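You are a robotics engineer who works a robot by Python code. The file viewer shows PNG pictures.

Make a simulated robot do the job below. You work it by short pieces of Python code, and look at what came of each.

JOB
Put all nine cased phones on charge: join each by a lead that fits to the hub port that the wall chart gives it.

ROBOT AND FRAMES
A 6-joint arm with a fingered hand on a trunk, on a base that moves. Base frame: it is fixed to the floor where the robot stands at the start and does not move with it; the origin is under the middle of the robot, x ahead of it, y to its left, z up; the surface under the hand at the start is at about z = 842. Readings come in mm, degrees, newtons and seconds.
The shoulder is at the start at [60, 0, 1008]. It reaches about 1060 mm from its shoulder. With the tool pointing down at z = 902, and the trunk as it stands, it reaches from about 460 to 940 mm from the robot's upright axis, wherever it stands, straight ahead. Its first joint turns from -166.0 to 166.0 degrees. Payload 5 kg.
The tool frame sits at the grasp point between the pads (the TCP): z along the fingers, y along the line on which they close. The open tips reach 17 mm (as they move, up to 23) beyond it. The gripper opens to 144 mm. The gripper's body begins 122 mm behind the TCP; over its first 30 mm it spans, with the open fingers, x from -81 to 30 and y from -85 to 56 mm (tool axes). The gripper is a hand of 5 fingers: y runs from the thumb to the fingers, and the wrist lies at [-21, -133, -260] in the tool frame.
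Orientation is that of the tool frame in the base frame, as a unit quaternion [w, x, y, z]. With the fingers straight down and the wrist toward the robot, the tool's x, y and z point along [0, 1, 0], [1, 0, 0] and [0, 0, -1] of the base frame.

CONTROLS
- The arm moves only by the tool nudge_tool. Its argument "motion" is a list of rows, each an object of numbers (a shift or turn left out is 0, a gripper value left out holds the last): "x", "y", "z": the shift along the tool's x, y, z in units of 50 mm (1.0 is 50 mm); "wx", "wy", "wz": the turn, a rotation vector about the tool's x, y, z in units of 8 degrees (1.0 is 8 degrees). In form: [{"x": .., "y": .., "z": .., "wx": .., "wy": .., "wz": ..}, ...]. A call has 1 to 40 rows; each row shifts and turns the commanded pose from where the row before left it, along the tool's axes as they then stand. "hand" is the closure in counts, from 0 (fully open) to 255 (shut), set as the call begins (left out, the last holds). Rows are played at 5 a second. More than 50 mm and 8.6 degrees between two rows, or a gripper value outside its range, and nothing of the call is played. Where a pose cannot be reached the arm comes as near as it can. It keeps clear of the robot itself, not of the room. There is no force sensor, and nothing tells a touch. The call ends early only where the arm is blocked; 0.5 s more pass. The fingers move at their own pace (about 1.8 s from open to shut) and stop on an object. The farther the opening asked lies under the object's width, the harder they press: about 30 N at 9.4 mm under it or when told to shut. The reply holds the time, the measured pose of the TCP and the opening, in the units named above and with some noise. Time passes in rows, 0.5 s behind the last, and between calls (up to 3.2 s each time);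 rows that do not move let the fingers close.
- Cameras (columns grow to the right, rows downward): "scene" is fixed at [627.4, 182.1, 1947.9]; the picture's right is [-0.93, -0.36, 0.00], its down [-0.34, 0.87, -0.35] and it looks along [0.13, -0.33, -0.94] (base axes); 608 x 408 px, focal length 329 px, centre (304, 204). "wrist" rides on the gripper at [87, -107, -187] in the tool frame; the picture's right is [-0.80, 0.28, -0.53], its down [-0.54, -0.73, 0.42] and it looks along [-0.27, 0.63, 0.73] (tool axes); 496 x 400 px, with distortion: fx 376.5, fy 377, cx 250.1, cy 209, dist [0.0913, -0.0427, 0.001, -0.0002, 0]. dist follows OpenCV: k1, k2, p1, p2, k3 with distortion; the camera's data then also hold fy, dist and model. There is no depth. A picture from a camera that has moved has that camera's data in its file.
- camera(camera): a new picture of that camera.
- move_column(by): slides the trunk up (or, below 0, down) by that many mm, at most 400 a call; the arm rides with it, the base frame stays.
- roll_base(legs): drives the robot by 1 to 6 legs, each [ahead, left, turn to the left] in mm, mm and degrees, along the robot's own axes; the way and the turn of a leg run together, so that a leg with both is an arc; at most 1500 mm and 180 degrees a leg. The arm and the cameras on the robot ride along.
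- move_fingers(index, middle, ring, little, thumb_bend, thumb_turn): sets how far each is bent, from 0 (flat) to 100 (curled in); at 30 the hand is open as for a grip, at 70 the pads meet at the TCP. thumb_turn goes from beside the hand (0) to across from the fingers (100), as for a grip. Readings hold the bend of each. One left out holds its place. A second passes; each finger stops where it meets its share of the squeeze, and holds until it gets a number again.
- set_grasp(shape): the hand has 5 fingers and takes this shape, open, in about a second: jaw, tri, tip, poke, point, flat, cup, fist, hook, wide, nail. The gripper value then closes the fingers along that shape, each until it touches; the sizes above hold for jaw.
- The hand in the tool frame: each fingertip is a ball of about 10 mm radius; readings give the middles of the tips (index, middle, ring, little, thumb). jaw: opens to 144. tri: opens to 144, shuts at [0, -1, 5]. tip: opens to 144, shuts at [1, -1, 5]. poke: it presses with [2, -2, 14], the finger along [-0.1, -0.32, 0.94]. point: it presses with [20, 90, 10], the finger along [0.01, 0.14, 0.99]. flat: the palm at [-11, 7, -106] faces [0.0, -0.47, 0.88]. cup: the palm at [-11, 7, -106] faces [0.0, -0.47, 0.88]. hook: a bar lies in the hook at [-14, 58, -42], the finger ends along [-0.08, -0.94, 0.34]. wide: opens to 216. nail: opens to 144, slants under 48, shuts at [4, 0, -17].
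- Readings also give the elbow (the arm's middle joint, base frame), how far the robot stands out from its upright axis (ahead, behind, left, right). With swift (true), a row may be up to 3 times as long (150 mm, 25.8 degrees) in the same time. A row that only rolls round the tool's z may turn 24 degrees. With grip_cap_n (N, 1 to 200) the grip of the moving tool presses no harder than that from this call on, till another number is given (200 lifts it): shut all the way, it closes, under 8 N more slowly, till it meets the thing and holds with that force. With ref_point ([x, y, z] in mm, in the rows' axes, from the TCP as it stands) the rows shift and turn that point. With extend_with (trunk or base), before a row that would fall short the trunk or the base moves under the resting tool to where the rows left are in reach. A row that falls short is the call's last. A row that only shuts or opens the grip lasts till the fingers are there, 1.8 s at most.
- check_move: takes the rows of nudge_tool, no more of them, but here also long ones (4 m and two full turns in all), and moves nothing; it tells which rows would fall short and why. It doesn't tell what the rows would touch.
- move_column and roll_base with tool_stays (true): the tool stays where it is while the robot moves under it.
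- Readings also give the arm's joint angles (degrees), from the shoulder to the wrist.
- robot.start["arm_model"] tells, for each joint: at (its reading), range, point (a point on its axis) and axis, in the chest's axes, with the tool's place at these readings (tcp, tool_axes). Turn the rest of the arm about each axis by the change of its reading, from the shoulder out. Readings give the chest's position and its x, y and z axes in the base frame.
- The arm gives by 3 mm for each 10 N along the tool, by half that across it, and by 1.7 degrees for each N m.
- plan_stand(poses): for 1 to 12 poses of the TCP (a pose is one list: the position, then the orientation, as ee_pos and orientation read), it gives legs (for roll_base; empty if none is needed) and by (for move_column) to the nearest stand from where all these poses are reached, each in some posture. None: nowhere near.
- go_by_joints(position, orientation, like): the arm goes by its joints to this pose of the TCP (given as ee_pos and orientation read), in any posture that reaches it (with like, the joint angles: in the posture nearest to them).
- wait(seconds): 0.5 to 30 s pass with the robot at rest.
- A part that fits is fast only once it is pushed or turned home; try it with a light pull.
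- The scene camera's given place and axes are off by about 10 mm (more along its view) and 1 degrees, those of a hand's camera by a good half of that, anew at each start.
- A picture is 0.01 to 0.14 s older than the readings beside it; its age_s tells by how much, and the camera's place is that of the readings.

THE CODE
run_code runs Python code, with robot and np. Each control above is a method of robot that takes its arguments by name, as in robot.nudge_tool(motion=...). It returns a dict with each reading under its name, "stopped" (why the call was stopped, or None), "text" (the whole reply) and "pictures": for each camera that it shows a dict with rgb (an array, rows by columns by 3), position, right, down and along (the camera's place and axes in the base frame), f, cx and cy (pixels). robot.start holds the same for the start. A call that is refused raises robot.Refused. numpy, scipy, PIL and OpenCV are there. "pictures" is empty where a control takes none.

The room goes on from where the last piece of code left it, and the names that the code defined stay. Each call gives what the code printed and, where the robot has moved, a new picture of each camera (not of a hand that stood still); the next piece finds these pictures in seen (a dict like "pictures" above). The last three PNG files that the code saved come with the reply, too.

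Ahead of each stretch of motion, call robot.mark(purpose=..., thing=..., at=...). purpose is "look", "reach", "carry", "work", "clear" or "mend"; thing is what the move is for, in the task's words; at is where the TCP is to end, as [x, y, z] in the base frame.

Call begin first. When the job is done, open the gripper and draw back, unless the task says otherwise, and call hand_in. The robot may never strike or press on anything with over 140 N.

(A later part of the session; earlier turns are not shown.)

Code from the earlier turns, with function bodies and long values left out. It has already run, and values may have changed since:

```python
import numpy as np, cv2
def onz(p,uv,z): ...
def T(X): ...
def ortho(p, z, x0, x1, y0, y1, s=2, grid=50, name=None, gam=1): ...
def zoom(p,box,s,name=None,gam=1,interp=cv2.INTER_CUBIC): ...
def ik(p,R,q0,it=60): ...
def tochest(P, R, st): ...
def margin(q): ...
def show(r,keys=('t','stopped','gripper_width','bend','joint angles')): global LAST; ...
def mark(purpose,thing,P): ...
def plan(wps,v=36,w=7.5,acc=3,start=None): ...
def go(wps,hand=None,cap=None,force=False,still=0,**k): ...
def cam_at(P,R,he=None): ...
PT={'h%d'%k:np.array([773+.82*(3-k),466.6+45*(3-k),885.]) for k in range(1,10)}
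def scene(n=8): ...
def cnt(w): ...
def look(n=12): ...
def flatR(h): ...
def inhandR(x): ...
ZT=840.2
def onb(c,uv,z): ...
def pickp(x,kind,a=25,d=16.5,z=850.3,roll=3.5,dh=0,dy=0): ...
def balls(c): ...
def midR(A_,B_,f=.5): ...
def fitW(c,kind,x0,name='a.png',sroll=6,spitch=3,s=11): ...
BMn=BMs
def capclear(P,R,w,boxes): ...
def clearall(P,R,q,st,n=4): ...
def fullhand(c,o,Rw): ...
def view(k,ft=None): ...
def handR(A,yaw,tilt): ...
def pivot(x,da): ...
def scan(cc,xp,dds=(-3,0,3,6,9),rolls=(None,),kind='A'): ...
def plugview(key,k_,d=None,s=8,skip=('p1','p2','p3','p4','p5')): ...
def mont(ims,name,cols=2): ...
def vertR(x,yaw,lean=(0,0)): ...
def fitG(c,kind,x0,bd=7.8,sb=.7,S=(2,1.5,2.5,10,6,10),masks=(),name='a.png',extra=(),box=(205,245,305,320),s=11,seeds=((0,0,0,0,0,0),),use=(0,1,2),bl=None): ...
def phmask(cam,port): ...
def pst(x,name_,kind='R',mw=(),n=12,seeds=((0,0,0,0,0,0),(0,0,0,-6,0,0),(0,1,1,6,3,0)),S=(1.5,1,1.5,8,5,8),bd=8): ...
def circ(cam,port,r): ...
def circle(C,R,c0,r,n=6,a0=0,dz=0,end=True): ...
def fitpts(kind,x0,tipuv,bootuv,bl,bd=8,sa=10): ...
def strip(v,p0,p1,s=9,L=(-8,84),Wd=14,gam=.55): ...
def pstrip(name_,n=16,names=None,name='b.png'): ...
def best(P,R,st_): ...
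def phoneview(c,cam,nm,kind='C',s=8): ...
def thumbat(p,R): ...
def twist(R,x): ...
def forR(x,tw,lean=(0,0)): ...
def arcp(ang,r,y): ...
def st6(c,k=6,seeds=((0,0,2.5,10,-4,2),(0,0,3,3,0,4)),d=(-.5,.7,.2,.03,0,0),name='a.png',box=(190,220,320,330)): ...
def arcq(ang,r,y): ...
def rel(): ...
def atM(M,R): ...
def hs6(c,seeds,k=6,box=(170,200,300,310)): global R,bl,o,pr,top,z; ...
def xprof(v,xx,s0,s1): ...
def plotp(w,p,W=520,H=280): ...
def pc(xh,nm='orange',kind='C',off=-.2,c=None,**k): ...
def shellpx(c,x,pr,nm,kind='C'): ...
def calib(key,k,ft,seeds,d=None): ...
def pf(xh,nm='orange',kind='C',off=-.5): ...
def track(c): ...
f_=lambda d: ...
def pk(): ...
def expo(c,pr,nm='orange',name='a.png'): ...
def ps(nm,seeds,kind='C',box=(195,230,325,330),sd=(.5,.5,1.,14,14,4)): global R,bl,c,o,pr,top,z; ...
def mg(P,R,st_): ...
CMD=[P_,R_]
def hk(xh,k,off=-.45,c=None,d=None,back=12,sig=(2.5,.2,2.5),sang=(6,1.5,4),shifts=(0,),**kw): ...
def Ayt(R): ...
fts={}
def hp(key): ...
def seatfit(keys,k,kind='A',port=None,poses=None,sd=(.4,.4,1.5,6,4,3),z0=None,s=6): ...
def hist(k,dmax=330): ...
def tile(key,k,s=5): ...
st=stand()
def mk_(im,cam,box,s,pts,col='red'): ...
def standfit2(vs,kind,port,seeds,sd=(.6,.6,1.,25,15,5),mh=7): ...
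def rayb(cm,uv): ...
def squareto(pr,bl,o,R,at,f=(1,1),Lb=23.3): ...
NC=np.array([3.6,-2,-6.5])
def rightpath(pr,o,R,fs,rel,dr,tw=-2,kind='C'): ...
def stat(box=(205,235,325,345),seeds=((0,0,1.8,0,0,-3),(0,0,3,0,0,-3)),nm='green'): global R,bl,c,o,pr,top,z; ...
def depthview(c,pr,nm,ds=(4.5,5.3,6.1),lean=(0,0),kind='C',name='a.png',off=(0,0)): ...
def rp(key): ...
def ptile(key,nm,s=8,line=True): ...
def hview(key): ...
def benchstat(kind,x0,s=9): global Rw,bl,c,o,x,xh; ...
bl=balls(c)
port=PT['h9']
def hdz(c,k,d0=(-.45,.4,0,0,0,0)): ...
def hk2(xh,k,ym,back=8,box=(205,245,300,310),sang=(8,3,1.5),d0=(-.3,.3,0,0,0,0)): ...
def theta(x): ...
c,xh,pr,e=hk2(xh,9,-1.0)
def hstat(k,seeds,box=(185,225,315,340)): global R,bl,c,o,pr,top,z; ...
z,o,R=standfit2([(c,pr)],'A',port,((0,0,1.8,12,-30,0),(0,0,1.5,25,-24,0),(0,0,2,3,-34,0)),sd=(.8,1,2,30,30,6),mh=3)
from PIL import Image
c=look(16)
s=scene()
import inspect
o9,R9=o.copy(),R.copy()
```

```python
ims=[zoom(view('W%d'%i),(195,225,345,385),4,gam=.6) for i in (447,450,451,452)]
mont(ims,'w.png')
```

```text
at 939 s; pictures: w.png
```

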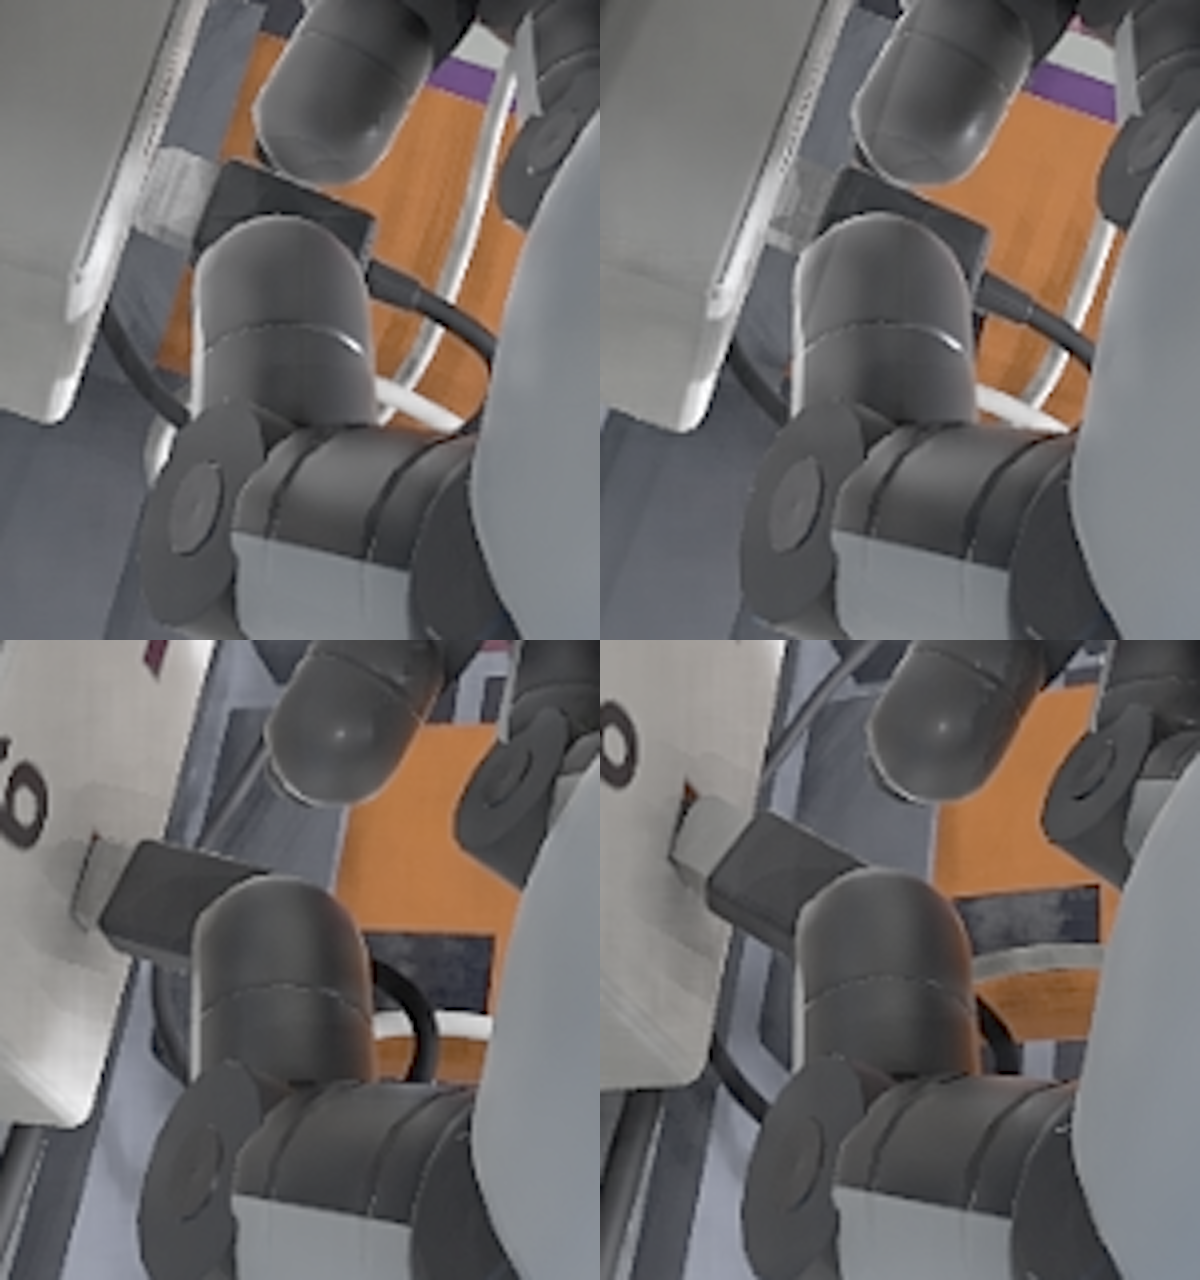

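```python
top9=o9-R9[:,0]*23.3
Rh=handR(58,-9,20)
off=CMD[0]-pr[0]
Mtool=balls(c).mean(0); print(Mtool)
M=top9+R9@np.array([-3.5,0,-13.5])
P=M-Rh@Mtool+off
print((M-port).round(1),P.round(1),clearall(P,Rh,ik(*tochest(P,Rh,st),np.array(LAST['joint angles']))[0],st))
mark('mend','black lead hub plug in port 9',P)
cA=c; prA=pr
go([(P,Rh)],hand=cnt(20),v=5,w=3.5,still=1)
hstat(9,((0,0.6,1.3,27,-25,0),(0,0.6,1.5,20,-20,0),(0,0.6,1.3,35,-30,0)),box=(195,225,325,355))
```

```text
[  4.05  -0.19 -17.25]
[  3.6 -14.9  33.7] [784.8 184.4 891.2] [(29, ('curl2', 'front'), [791.0, 197.0, 965.0]), (35, ('curl', 'front'), [795.0, 166.0, 979.0]), (56, ('knuckle', 'front'), [764.0, 228.0, 943.0]), (57, ('knuckle', 'hub'), [764.0, 228.0, 943.0])]
  sim: rows 6 err 0.0 jump 3 margin 61 q5 78..84 clear 27 ('curl', 'front') q [ 73.  57.   0.  75. -83. -84.  43.]
TCP [784.6 184.9 891.5] t=940.3 stopped=None gripper_width=17.6 bend=[73.0, 93.0, 95.0, 96.0, 49.0, 100.0] joint angles=[72.9, 56.7, 0.0, 74.9, -83.1, -83.8, 43.0]
   meas-cmd [-0.2  0.5  0.3] [0.23 0.16 0.21]
W456 pose-cmd [-0.3  1.   1. ] [0.22 0.11 0.14] fk-cmd [0.6 0.6 3.3]
[(31.6, [0.1, -0.1, 1.8, 24.7, -4.8, 0.8]), (31.1, [0.1, -0.2, 1.7, 23.8, -5.1, 0.3]), (30.4, [0.2, -0.1, 1.8, 24.9, -5.5, 1.0])]
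top [13.7 -2.7 27.6] mid [  3.9 -15.5  33. ] lag [-0.6  1.4  1.4] [[-7.0, 6.6, -11.0], [3.4, -31.5, -11.5]] [58. -9. 20.]
at 940 s; pictures: scene, wrist, a.png
```

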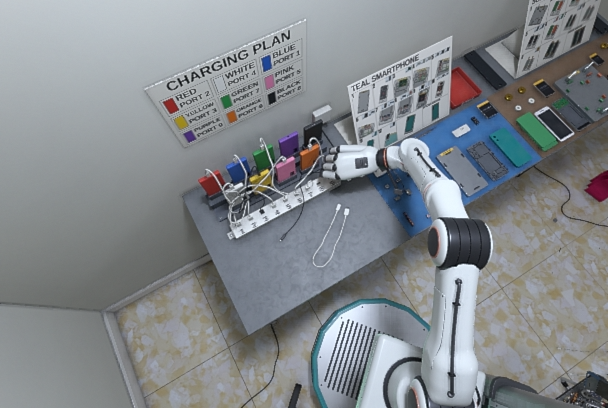

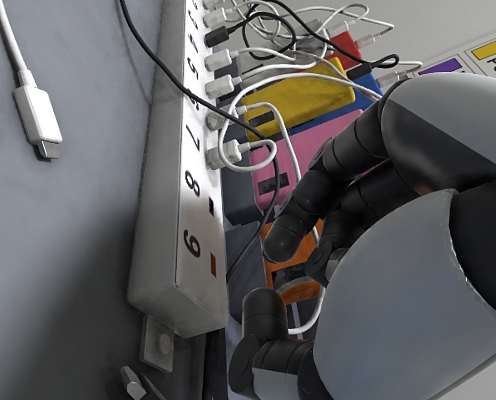

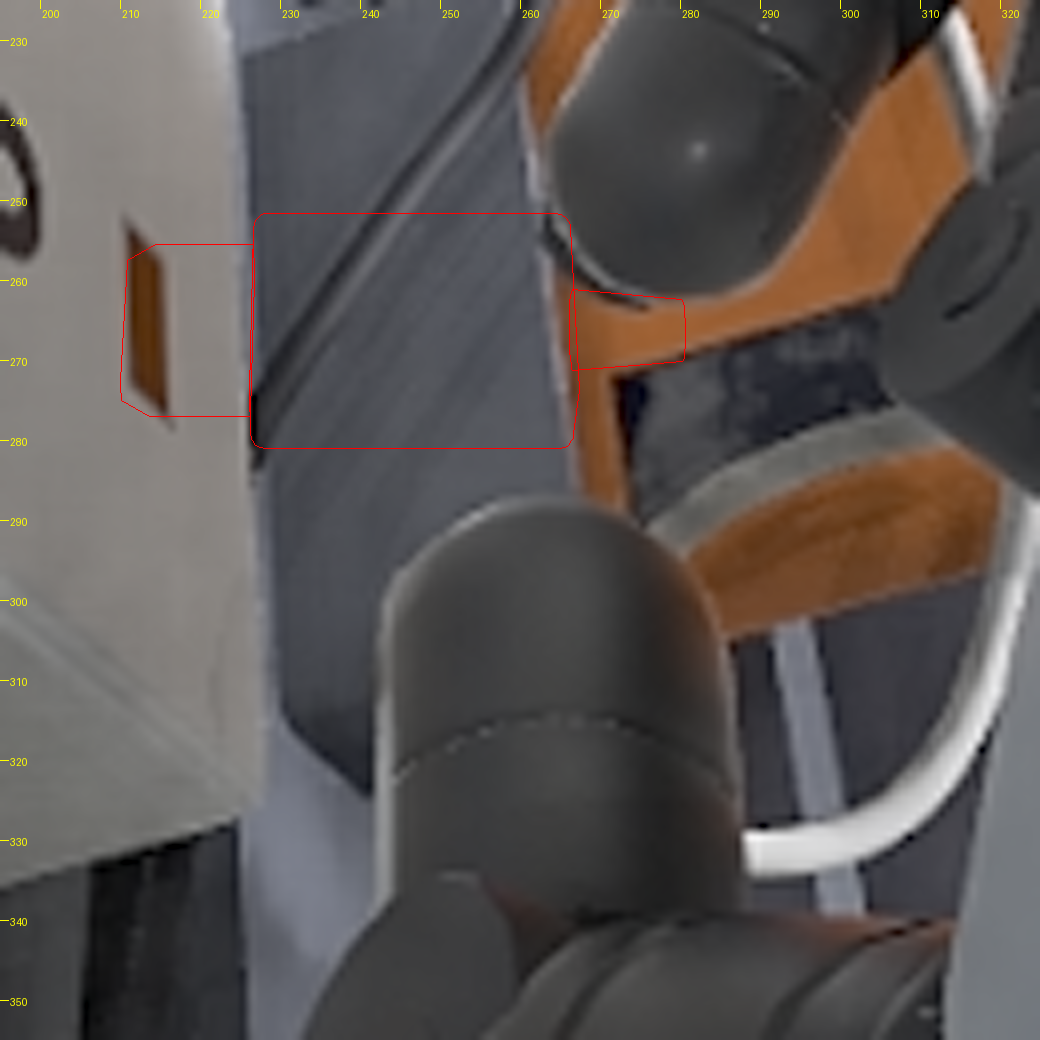

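```python
zoom(c,(90,300,250,400),7,gam=.6).save('w.png')
s=scene()
ortho(s,ZT+4,600,900,20,330,s=3,grid=50,name='s.png',gam=.7)
Image.fromarray(np.clip(255*(c['f32']/255)**.7,0,255).astype(np.uint8)).resize((1240,1000),Image.BICUBIC).save('b.png')
```

```text
at 940 s; pictures: w.png, s.png, b.png
```

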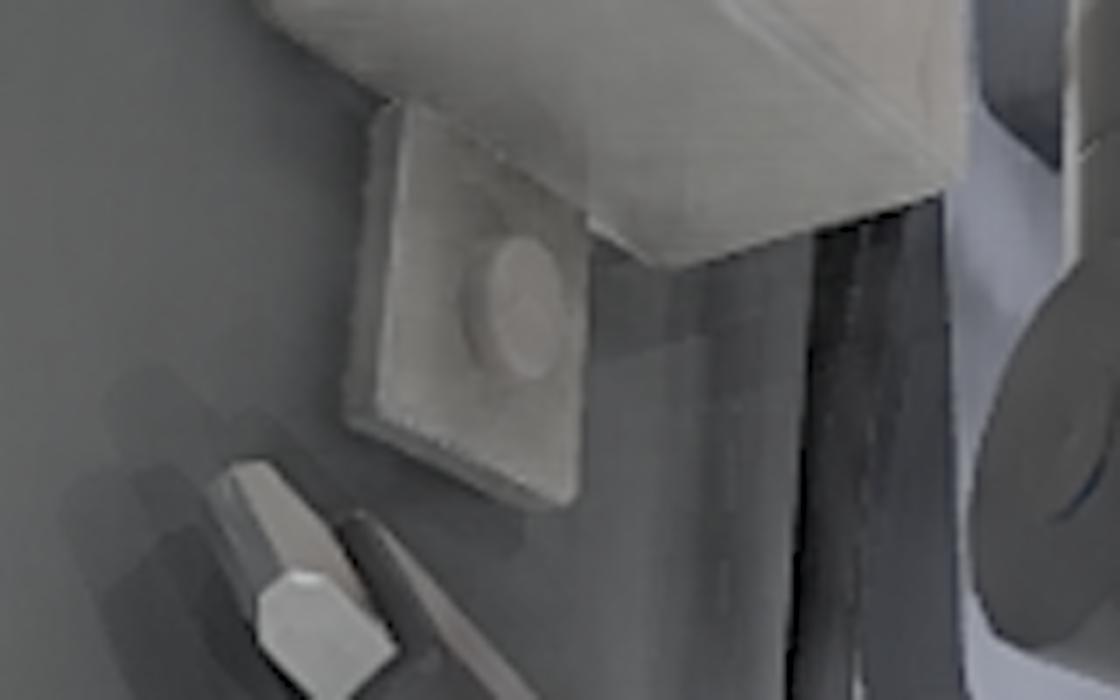

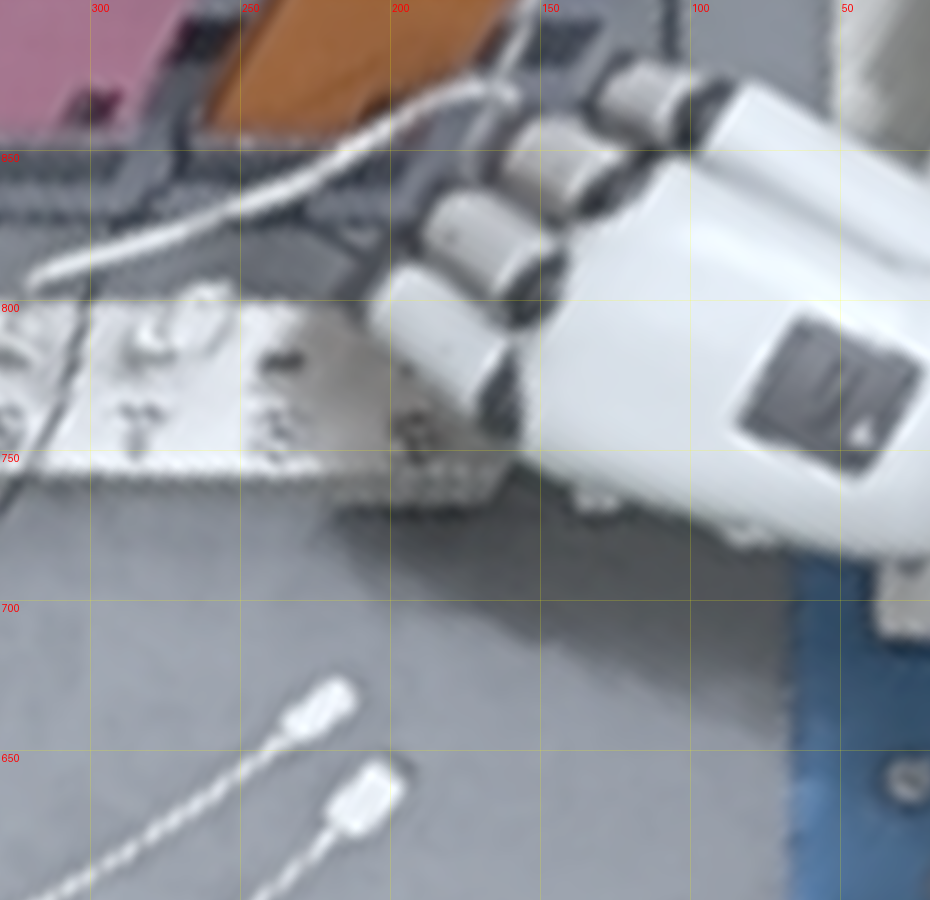

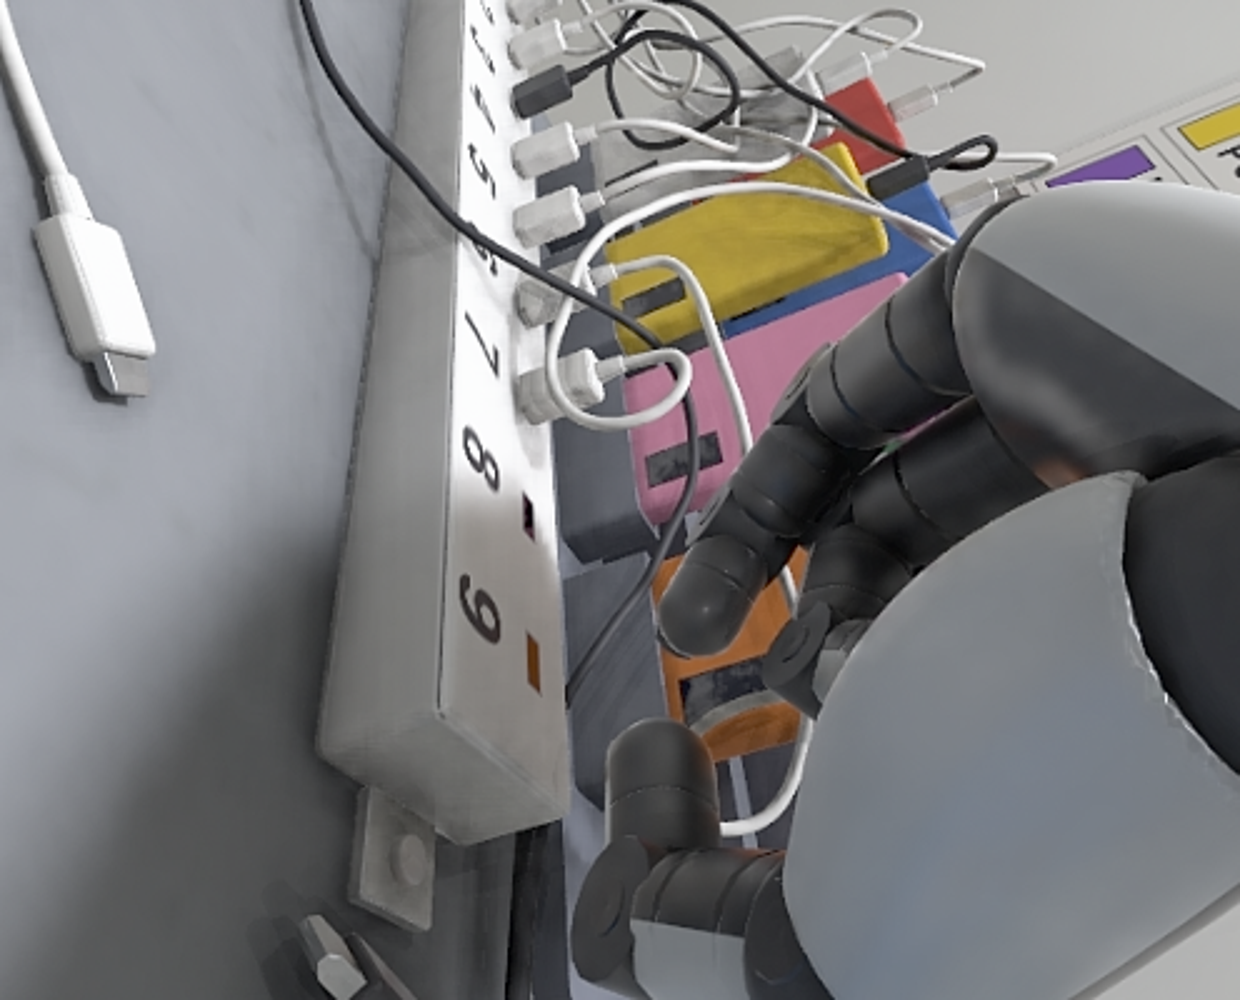

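```python
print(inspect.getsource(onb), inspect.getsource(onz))
cm=cam_at(*pr)
for uv,h in (((126,367),6.4),((134,382),6.4),((141,374),8.3),((166,398),8.3),((135,399),4)):
    print(uv,T(onz(cm,np.array(uv,float),ZT+h)).round(1))
print('tab',[T(onz(cm,np.array(uv,float),ZT+3)).round(1) for uv in ((144,359),(172,372))])
print('cam',T(cm['position']))
print(c['f32'].shape)
```

```text
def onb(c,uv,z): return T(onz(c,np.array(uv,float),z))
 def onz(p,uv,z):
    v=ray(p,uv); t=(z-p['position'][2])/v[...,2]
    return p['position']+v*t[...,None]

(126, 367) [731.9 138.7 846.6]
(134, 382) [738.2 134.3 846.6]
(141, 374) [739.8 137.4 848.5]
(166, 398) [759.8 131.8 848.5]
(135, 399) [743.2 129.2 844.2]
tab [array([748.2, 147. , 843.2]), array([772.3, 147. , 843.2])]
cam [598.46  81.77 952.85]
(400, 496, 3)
at 940 s; pictures: none, as the robot has not moved
```

```python
q_=np.array(LAST['joint angles'])
def chk(P,R,q0=None):
    q,e=ik(*tochest(P,R,st),q_ if q0 is None else q0)
    if e>.5:
        m,q2=best(P,R,st)
        if q2 is None: return 'noik'
        q=q2
    return round(margin(q)),q.round(0).tolist(),[(d,k) for d,k,_ in clearall(P,R,q,st,3)]
for a in (-20,-10,0):
    P,R=pickp([738,130,164],'A',a=a,d=15,roll=4); print('now',a,P.round(0),chk(P,R))
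for X,Y,h in ((650,150,164),(665,150,150),(680,145,150),(690,145,140),(700,140,130)):
    P,R=pickp([X,Y,h],'A',a=29,d=17.5,roll=4); print(X,Y,h,P.round(0),chk(P,R))
```

```text
now -20 [762. 125. 836.] (58, [72.0, 59.0, 0.0, 69.0, -106.0, -72.0, 55.0], [(-6, ('knuckle', 'hub')), (18, ('curl2', 'hub')), (21, ('palm', 'board'))])
now -10 [759. 125. 834.] (52, [71.0, 66.0, 0.0, 54.0, -111.0, -84.0, 75.0], [(-4, ('knuckle', 'hub')), (9, ('palm', 'board')), (14, ('curl2', 'hub'))])
now 0 [756. 126. 833.] (30, [70.0, 78.0, 0.0, 32.0, -109.0, -102.0, 98.0], [(-4, ('knuckle', 'hub')), (-1, ('palm', 'board')), (4, ('palm', 'board2'))])
650 150 164 [662. 148. 834.] noik
665 150 150 [676. 145. 834.] noik
680 145 150 [691. 140. 834.] noik
690 145 140 [700. 138. 834.] noik
700 140 130 [709. 131. 834.] (34, [75.0, 79.0, 0.0, 36.0, -101.0, -104.0, 133.0], [(-28, ('palm', 'board')), (1, ('knuckle', 'hub')), (6, ('palm', 'board2'))])
at 940 s; pictures: none, as the robot has not moved
```

```python
print([onb(cm,uv,870.55).round(1) for uv in ((176.5,285),(227,323))],[onb(cm,uv,ZT).round(1) for uv in ((128,301),(185,338))], onb(cm,(164,344),845.5).round(1))
print(fts[20],fts[24],fts[14])
```

```text
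[array([729.8, 167.9, 870.6]), array([782.7, 169. , 870.6])] [array([735.7, 171.5, 840.2]), array([789.5, 170.4, 840.2])] [760.3 156.9 845.5]
[[3.9, 21.2, -16.0], [-11.5, -4.7, -66.9], [-35.0, -10.5, -77.4], [-52.1, -11.6, -86.9], [3.3, -22.1, -16.9]] [[3.9, 22.2, -16.0], [-11.5, -4.7, -66.9], [-35.0, -10.5, -77.4], [-52.1, -11.6, -86.9], [4.0, -22.3, -19.2]] [[4.0, 16.6, -15.9], [-11.8, -6.0, -67.6], [-36.3, -9.3, -79.9], [-51.2, -11.8, -86.6], [3.3, -17.4, -17.9]]
at 940 s; pictures: none, as the robot has not moved
```

```python
bx_={'hub':((731,169.8,800),(787,587,870.55)),'tab':((748,147,800),(772.3,170,843.2)),'screw':((755,152,800),(765.5,162,845.6)),'bench':((449,-2000,700),(1000,697,840.2))}
for a in (-25,-15,-5):
  for roll in (4,8):
    for z_ in (851,852.5):
        P,R=pickp([738,130,164],'A',a=a,d=13,roll=roll,z=z_); print(a,roll,z_,P.round(0),capclear(P,R,22,bx_),chk(P,R)[2])
for a in (20,28):
  for X,Y,h in ((620,150,164),(640,150,150),(660,150,140),(660,140,130),(680,140,120),(690,140,110),(700,135,100)):
    P,R=pickp([X,Y,h],'A',a=a,d=17.5,roll=4); print(a,X,Y,h,P.round(0),chk(P,R))
```

```text
-25 4 851 [761. 125. 837.] [(-10.9, 3, 'hub'), (-4.2, 2, 'hub'), (-2.3, 2, 'screw')] [(-6, ('knuckle', 'hub')), (20, ('curl2', 'hub')), (24, ('knuckle', 'table'))]
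-25 4 852.5 [761. 125. 839.] [(-10.3, 3, 'hub'), (-4.2, 2, 'hub'), (-1.1, 2, 'screw')] [(-5, ('knuckle', 'hub')), (21, ('curl2', 'hub')), (25, ('knuckle', 'table'))]
-25 8 851 [761. 126. 837.] [(-8.5, 3, 'hub'), (-3.3, 2, 'hub'), (-2.1, 0, 'bench')] [(-3, ('knuckle', 'hub')), (23, ('curl2', 'hub')), (25, ('palm', 'board'))]
-25 8 852.5 [761. 126. 839.] [(-7.2, 3, 'hub'), (-3.3, 2, 'hub'), (-0.6, 0, 'bench')] [(-1, ('knuckle', 'hub')), (25, ('curl2', 'hub')), (26, ('palm', 'board'))]
-15 4 851 [758. 125. 836.] [(-9.7, 3, 'hub'), (-3.6, 2, 'hub'), (-2.3, 2, 'screw')] [(-4, ('knuckle', 'hub')), (16, ('palm', 'board')), (16, ('curl2', 'hub'))]
-15 4 852.5 [758. 125. 837.] [(-8.5, 3, 'hub'), (-3.6, 2, 'hub'), (-1.1, 2, 'screw')] [(-3, ('knuckle', 'hub')), (17, ('palm', 'board')), (18, ('curl2', 'hub'))]
-15 8 851 [759. 127. 836.] [(-6.6, 3, 'hub'), (-2.6, 2, 'hub'), (-2.1, 0, 'bench')] [(-1, ('knuckle', 'hub')), (11, ('palm', 'board')), (20, ('curl2', 'hub'))]
-15 8 852.5 [759. 127. 837.] [(-6.0, 3, 'hub'), (-2.6, 2, 'hub'), (-0.6, 0, 'bench')] [(1, ('knuckle', 'hub')), (11, ('palm', 'board')), (21, ('curl2', 'hub'))]
-5 4 851 [756. 126. 835.] [(-8.3, 3, 'hub'), (-3.0, 2, 'hub'), (-2.4, 2, 'screw')] [(-3, ('knuckle', 'hub')), (4, ('palm', 'board')), (13, ('curl2', 'hub'))]
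-5 4 852.5 [756. 126. 836.] [(-7.1, 3, 'hub'), (-3.0, 2, 'hub'), (-1.2, 2, 'screw')] [(-2, ('knuckle', 'hub')), (5, ('palm', 'board')), (14, ('curl2', 'hub'))]
-5 8 851 [756. 127. 835.] [(-5.3, 3, 'hub'), (-2.2, 0, 'bench'), (-1.9, 2, 'hub')] [(-2, ('palm', 'board')), (0, ('knuckle', 'hub')), (10, ('palm', 'board2'))]
-5 8 852.5 [756. 127. 836.] [(-4.8, 3, 'hub'), (-1.9, 2, 'hub'), (-0.7, 0, 'bench')] [(-1, ('palm', 'board')), (2, ('knuckle', 'hub')), (10, ('palm', 'board2'))]
20 620 150 164 [635. 147. 833.] (47, [72.0, 71.0, 0.0, 49.0, -110.0, -113.0, 108.0], [(17, ('curl2', 'table')), (22, ('curl', 'table')), (23, ('curl', 'hub'))])
20 640 150 150 [654. 144. 833.] (50, [74.0, 68.0, 0.0, 54.0, -109.0, -102.0, 109.0], [(11, ('curl2', 'hub')), (17, ('curl2', 'table')), (22, ('curl', 'table'))])
20 660 150 140 [672. 141. 833.] (52, [75.0, 66.0, 0.0, 58.0, -109.0, -93.0, 110.0], [(10, ('knuckle', 'hub')), (17, ('curl2', 'table')), (17, ('curl2', 'hub'))])
20 660 140 130 [671. 129. 833.] (56, [77.0, 62.0, 0.0, 66.0, -108.0, -84.0, 108.0], [(9, ('knuckle', 'hub')), (17, ('curl2', 'table')), (22, ('curl', 'table'))])
20 680 140 120 [689. 128. 833.] (57, [77.0, 59.0, 0.0, 71.0, -107.0, -75.0, 109.0], [(9, ('knuckle', 'hub')), (15, ('palm', 'board')), (17, ('curl2', 'table'))])
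20 690 140 110 [696. 126. 833.] (60, [77.0, 56.0, 0.0, 78.0, -104.0, -65.0, 107.0], [(17, ('curl2', 'table')), (18, ('knuckle', 'hub')), (19, ('palm', 'board'))])
20 700 135 100 [704. 120. 833.] (63, [77.0, 53.0, 0.0, 84.0, -101.0, -56.0, 105.0], [(17, ('curl2', 'table')), (22, ('curl', 'table')), (23, ('curl2', 'board'))])
28 620 150 164 [633. 148. 834.] (27, [71.0, 82.0, 0.0, 29.0, -99.0, -133.0, 129.0], [(9, ('curl2', 'table')), (12, ('curl', 'table')), (20, ('curl', 'hub'))])
28 640 150 150 [652. 145. 834.] (36, [74.0, 77.0, 0.0, 38.0, -102.0, -118.0, 126.0], [(9, ('curl2', 'table')), (10, ('curl2', 'hub')), (12, ('curl', 'table'))])
28 660 150 140 [671. 143. 834.] (42, [75.0, 75.0, 0.0, 44.0, -103.0, -107.0, 125.0], [(5, ('palm', 'board')), (7, ('knuckle', 'hub')), (9, ('curl2', 'table'))])
28 660 140 130 [669. 131. 834.] (49, [77.0, 69.0, 0.0, 54.0, -105.0, -96.0, 121.0], [(8, ('knuckle', 'hub')), (9, ('curl2', 'table')), (12, ('curl', 'table'))])
28 680 140 120 [688. 130. 834.] (52, [78.0, 66.0, 0.0, 61.0, -104.0, -86.0, 120.0], [(7, ('palm', 'board')), (9, ('curl2', 'table')), (11, ('knuckle', 'hub'))])
28 690 140 110 [696. 128. 834.] (55, [78.0, 61.0, 0.0, 70.0, -102.0, -75.0, 117.0], [(9, ('curl2', 'table')), (12, ('curl', 'table')), (13, ('palm', 'board'))])
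28 700 135 100 [704. 123. 834.] (58, [79.0, 58.0, 0.0, 77.0, -99.0, -66.0, 114.0], [(9, ('curl2', 'table')), (12, ('curl', 'table')), (19, ('palm', 'board'))])
at 940 s; pictures: none, as the robot has not moved
```

```python
for a in (-10,0,8):
 for dh in (-10,-20):
  for roll in (6,10):
    P,R=pickp([738,130,164],'A',a=a,d=17,roll=roll,z=854,dh=dh); print(a,dh,roll,P.round(0),capclear(P,R,16,bx_)[:2],chk(P,R)[::2])
```

```text
-10 -10 6 [761. 124. 838.] [(-1.8, 3, 'hub'), (1.9, 0, 'bench')] (56, [(1, ('knuckle', 'hub')), (8, ('palm', 'board')), (20, ('palm', 'board2'))])
-10 -10 10 [761. 125. 838.] [(0.6, 0, 'bench'), (0.9, 3, 'hub')] (55, [(3, ('palm', 'board')), (5, ('knuckle', 'hub')), (18, ('palm', 'board2'))])
-10 -20 6 [761. 123. 838.] [(0.3, 3, 'hub'), (1.9, 0, 'bench')] (57, [(1, ('knuckle', 'hub')), (10, ('palm', 'board')), (23, ('palm', 'board2'))])
-10 -20 10 [761. 124. 838.] [(0.6, 0, 'bench'), (2.3, 1, 'bench')] (60, [(5, ('knuckle', 'hub')), (7, ('palm', 'board')), (23, ('palm', 'board2'))])
0 -10 6 [758. 126. 837.] [(-0.1, 3, 'hub'), (1.8, 0, 'bench')] (44, [(-5, ('palm', 'board')), (2, ('palm', 'board2')), (2, ('knuckle', 'hub'))])
0 -10 10 [759. 127. 837.] [(0.5, 0, 'bench'), (2.0, 1, 'bench')] (42, [(-11, ('palm', 'board')), (0, ('palm', 'board2')), (5, ('knuckle', 'hub'))])
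0 -20 6 [758. 125. 837.] [(1.8, 0, 'bench'), (2.4, 3, 'hub')] (54, [(-6, ('palm', 'board')), (2, ('knuckle', 'hub')), (4, ('palm', 'board2'))])
0 -20 10 [759. 126. 837.] [(0.5, 0, 'bench'), (2.0, 1, 'bench')] (53, [(-10, ('palm', 'board')), (4, ('palm', 'board2')), (5, ('knuckle', 'hub'))])
8 -10 6 [756. 127. 837.] [(1.0, 3, 'hub'), (1.6, 0, 'bench')] (10, [(-14, ('palm', 'board')), (-12, ('palm', 'board2')), (0, ('palm2', 'board2'))])
8 -10 10 [757. 128. 837.] [(0.3, 0, 'bench'), (1.6, 1, 'bench')] ni
8 -20 6 [756. 126. 837.] [(1.6, 0, 'bench'), (3.4, 2, 'tab')] (40, [(-17, ('palm', 'board')), (-10, ('palm', 'board2')), (2, ('knuckle', 'hub'))])
8 -20 10 [757. 127. 837.] [(0.3, 0, 'bench'), (1.6, 1, 'bench')] (40, [(-22, ('palm', 'board')), (-11, ('palm', 'board2')), (5, ('knuckle', 'hub'))])
at 940 s; pictures: none, as the robot has not moved
```

```python
x9=np.array([738,130,164,0,0.])
Pg,Rg=pickp(x9,'A',a=-9,d=16,roll=8,z=854,dh=-20)
Ph=Pg+[-3,-4,24]
mark('mend','fallen black hub plug',Pg)
wps=[(np.array([772,150,888.]),midR(CMD[1],Rg,.55)),(Ph,Rg)]
for p_,r_ in plan(wps,v=16,w=6): print(p_.round(0),capclear(p_,r_,17,bx_)[:1],chk(p_,r_)[2][:2])
```

```text
[784. 181. 891.] [(17.8, 0, 'hub')] [(28, ('curl2', 'front')), (36, ('curl', 'front'))]
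[781. 173. 891.] [(21.1, 0, 'hub')] [(27, ('curl2', 'front')), (41, ('curl', 'front'))]
[777. 162. 890.] [(27.3, 0, 'hub')] [(29, ('curl2', 'front')), (49, ('curl', 'front'))]
[773. 151. 888.] [(25.9, 2, 'hub')] [(35, ('curl2', 'front')), (42, ('palm', 'board2'))]
[767. 139. 883.] [(23.2, 2, 'hub')] [(35, ('palm', 'board2')), (44, ('curl2', 'front'))]
[762. 129. 873.] [(21.2, 2, 'hub')] [(28, ('palm', 'board2')), (33, ('palm', 'board'))]
[759. 123. 866.] [(20.6, 2, 'hub')] [(24, ('palm', 'board2')), (25, ('palm', 'board'))]
[757. 120. 862.] [(19.2, 3, 'hub')] [(21, ('palm', 'board')), (23, ('palm', 'board2'))]
at 940 s; pictures: none, as the robot has not moved
```

```python
go(wps,hand=cnt(18),v=16,w=6,still=1)
c=look(12)
x9,(o,Rw)=fitW(c,'A',x9,s=8)
Image.fromarray(np.clip(255*(c['f32']/255)**.6,0,255).astype(np.uint8)).resize((1240,1000),Image.BICUBIC).save('b.png')
```

```text
sim: rows 8 err 0.0 jump 6 margin 59 q5 67..82 clear 21 ('palm', 'board') q [  73.   55.    0.   72. -105.  -67.   74.]
TCP [756.5 119.3 863. ] t=942.2 stopped=None gripper_width=18.3 bend=[73.0, 93.0, 95.0, 96.0, 51.0, 100.0] joint angles=[73.0, 55.0, 0.0, 72.1, -105.0, -67.6, 73.6]
   meas-cmd [-0.4 -0.6  0.9] [ 0.18 -0.18  0.31]
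W457 pose-cmd [0.1 0.3 0.9] [ 0.15 -0.1   0.33] fk-cmd [0.2 1.1 1.9]
   bench fit 34.1 [737.  130.3 160.7  -0.7  -0. ]
at 942 s; pictures: scene, wrist, a.png, b.png
```

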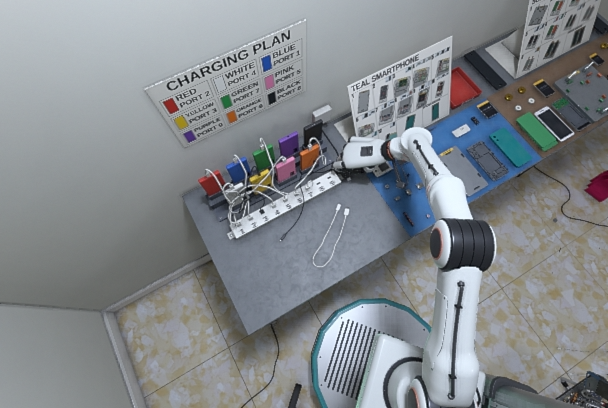

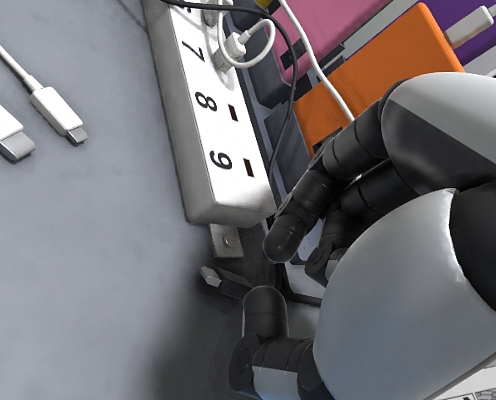

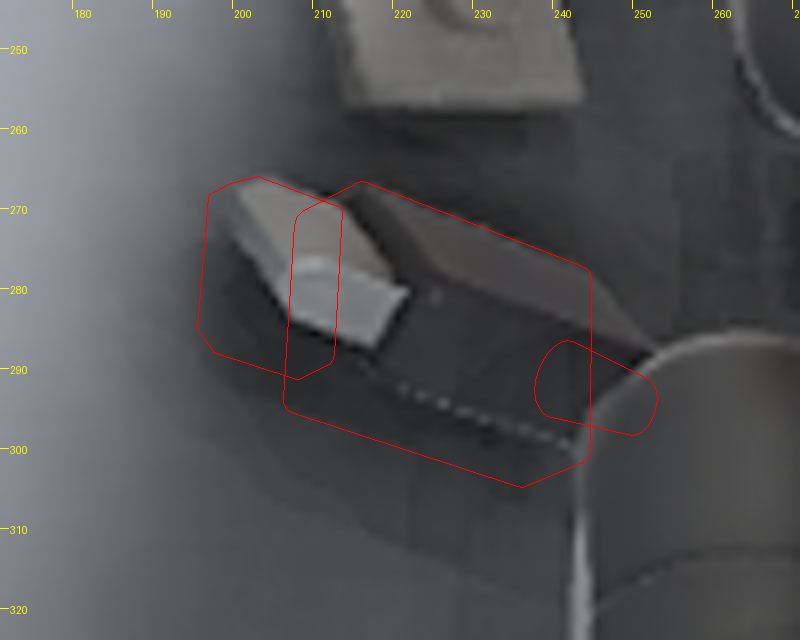

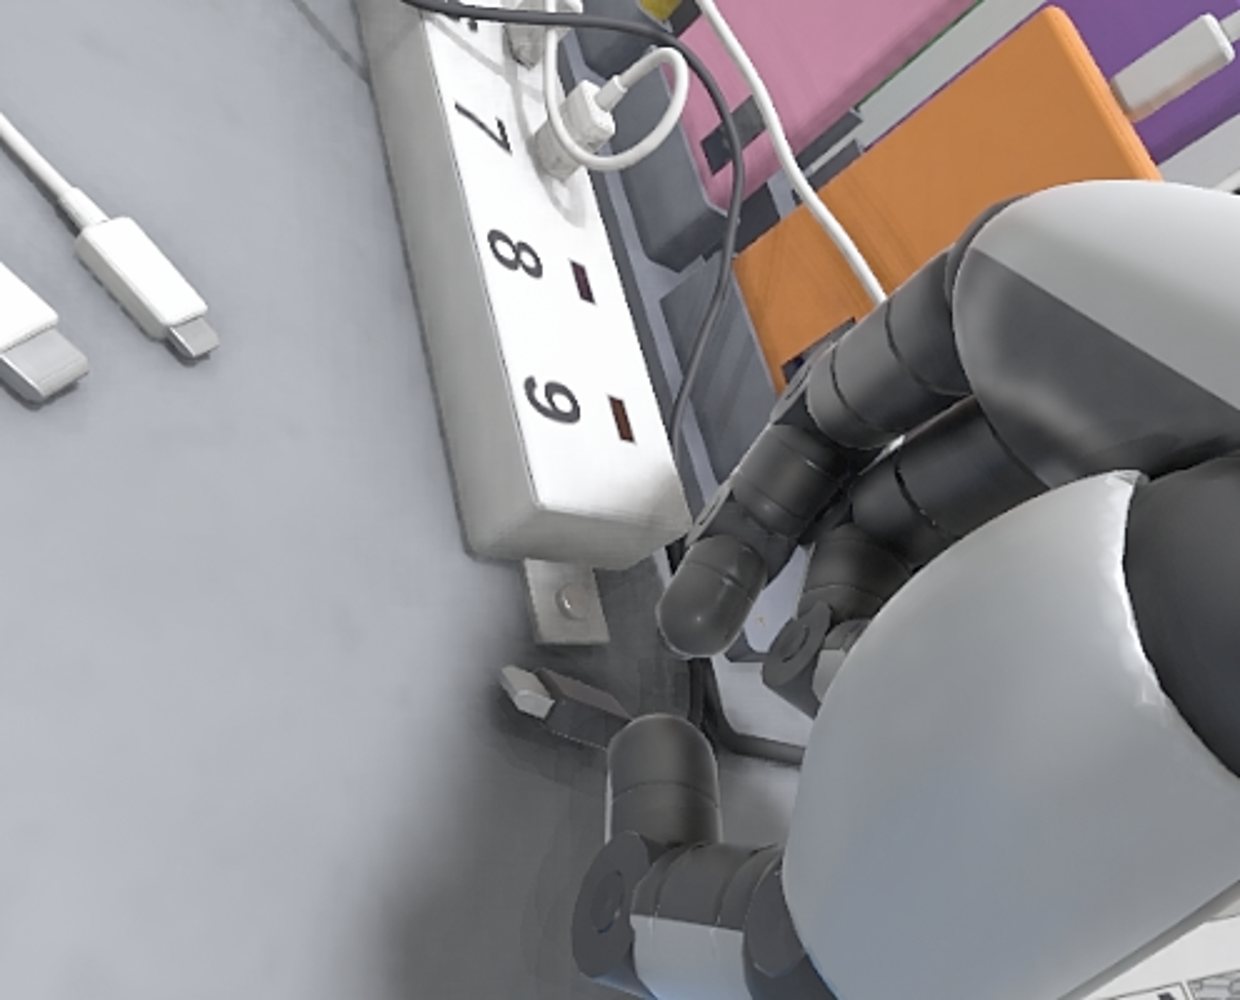

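```python
for r0 in (-45,-30,30,45):
    x_,(o_,R_)=fitW(c,'A',[738,131,163,r0,0],name='a%d.png'%(r0>0),sroll=12,spitch=5,s=9)
zoom(c,(180,230,330,330),7,gam=.45).save('w.png')
```

```text
   bench fit 22.4 [737.6 131.9 161.6 -45.    1.5]
   bench fit 21.4 [737.4 131.8 162.1 -41.8   2.1]
   bench fit 37.6 [738.6 130.1 160.7  37.1   0.4]
   bench fit 37.9 [738.2 130.4 161.9  41.6   0.2]
at 942 s; pictures: a0.png, a1.png, w.png
```

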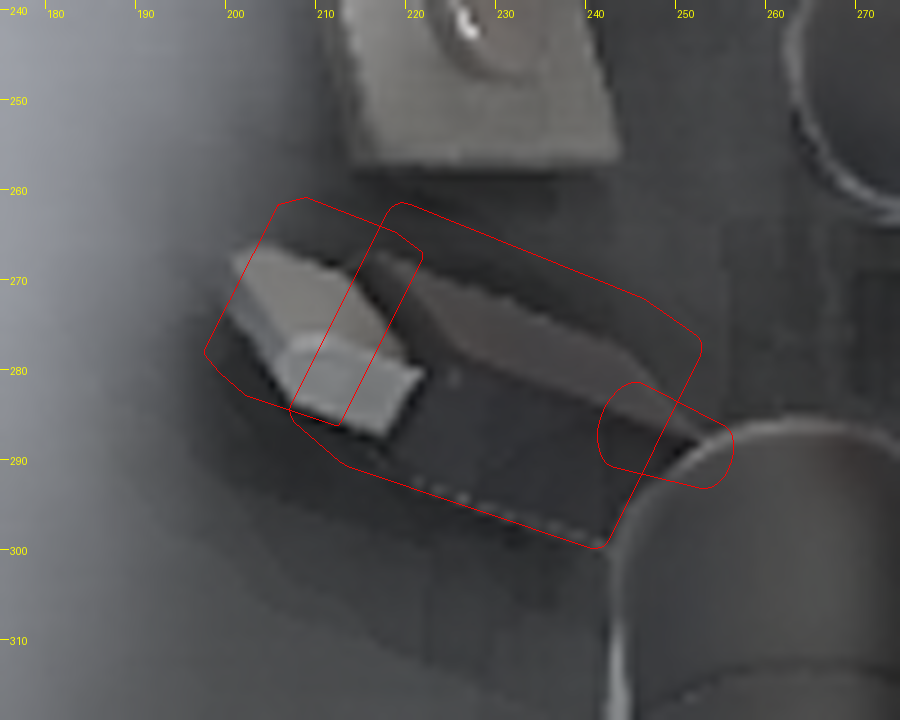

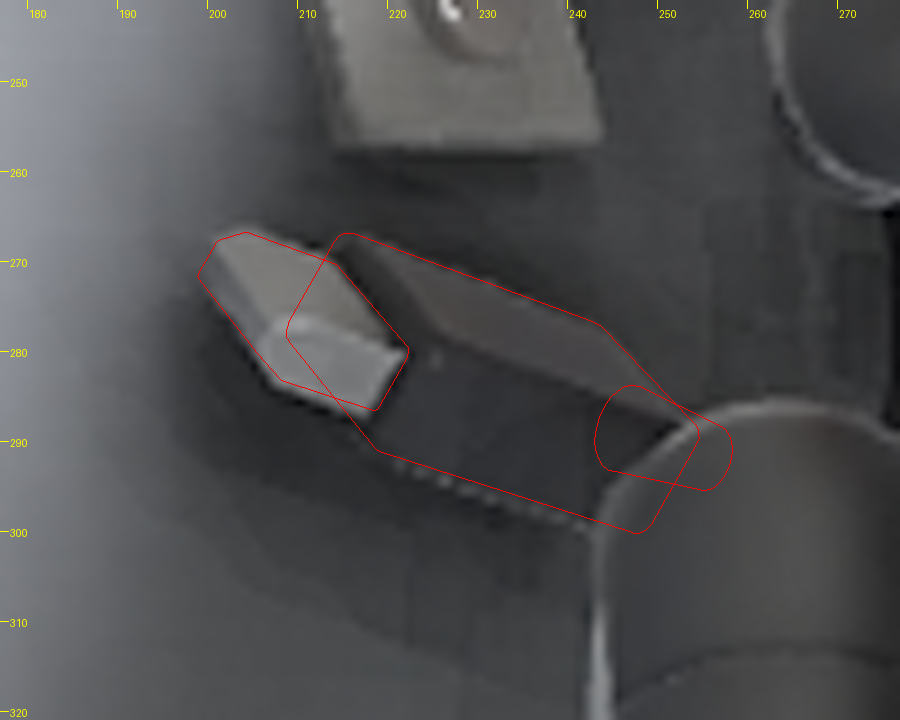

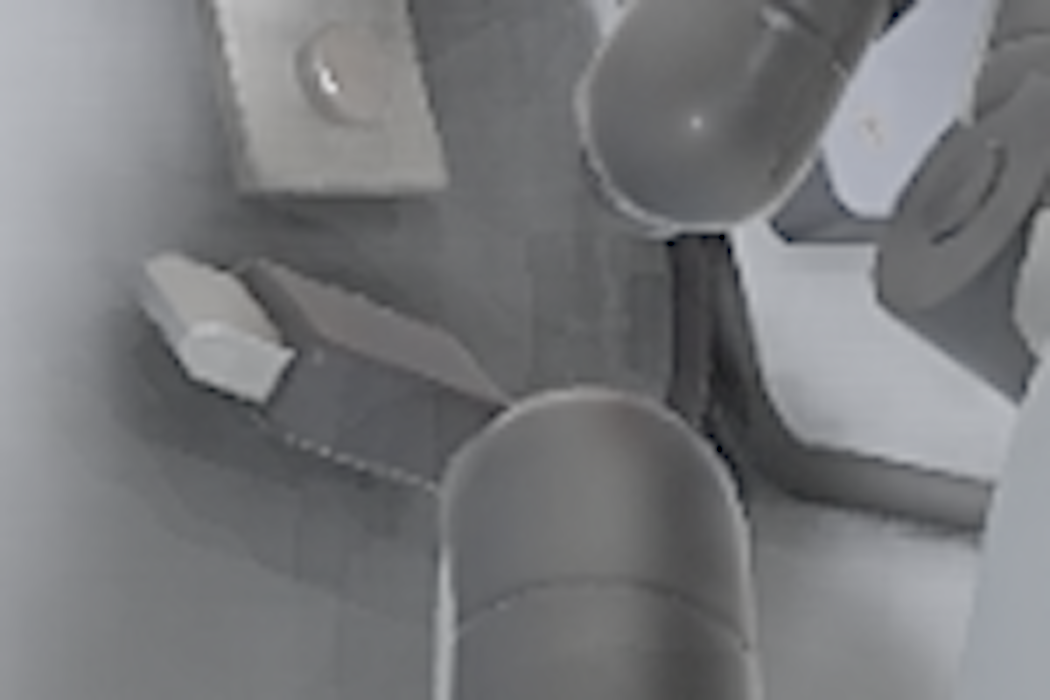

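```python
x9=np.array([738.2,130.4,161.9,41.6,0.2])
Pg,Rg=pickp(x9,'A',a=-8,d=15,roll=8,z=854.5,dh=-16,dy=-2)
print(Pg.round(1),capclear(Pg,Rg,19.5,bx_),chk(Pg,Rg))
go([(Pg+[0,0,10],Rg),(Pg,Rg)],hand=cnt(19.5),v=9,w=4,still=1)
c=look(12)
x9,(o,Rw)=fitW(c,'A',x9,s=8,sroll=10)
bl=balls(c)@c['pr'][1].T+c['pr'][0]; print([(flatR(x9[2]).T@(b-o)).round(1).tolist() for b in bl],bl[:,2].round(1))
zoom(c,(190,210,330,340),7,gam=.45).save('w.png')
```

```text
[757.6 122.8 838.2] [(1.2, 0, 'bench'), (1.7, 3, 'hub'), (4.1, 1, 'bench')] (58, [73.0, 59.0, 0.0, 68.0, -106.0, -69.0, 74.0], [(3, ('knuckle', 'hub')), (5, ('palm', 'board')), (20, ('palm', 'board2'))])
  sim: rows 5 err 0.0 jump 2 margin 58 q5 68..70 clear 3 ('knuckle', 'hub') q [  73.   59.    0.   68. -106.  -69.   74.]
TCP [758.3 122.3 842.8] t=943.9 stopped=None gripper_width=18.5 bend=[73.0, 93.0, 95.0, 96.0, 50.0, 100.0] joint angles=[73.0, 58.7, 0.0, 68.6, -104.9, -69.6, 73.7]
   meas-cmd [ 0.7 -0.5  4.6] [ 0.37 -0.41 -0.18]
W458 pose-cmd [ 0.1 -1.4  4.2] [ 0.3  -0.41 -0.08] fk-cmd [ 1.6 -0.9  4.7]
   bench fit 43.5 [739.4 131.3 161.1  42.    0.6]
[[-19.3, 14.7, -12.3], [-8.9, -23.6, -7.8]] [860.6 856.1]
at 944 s; pictures: scene, wrist, a.png, w.png
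```

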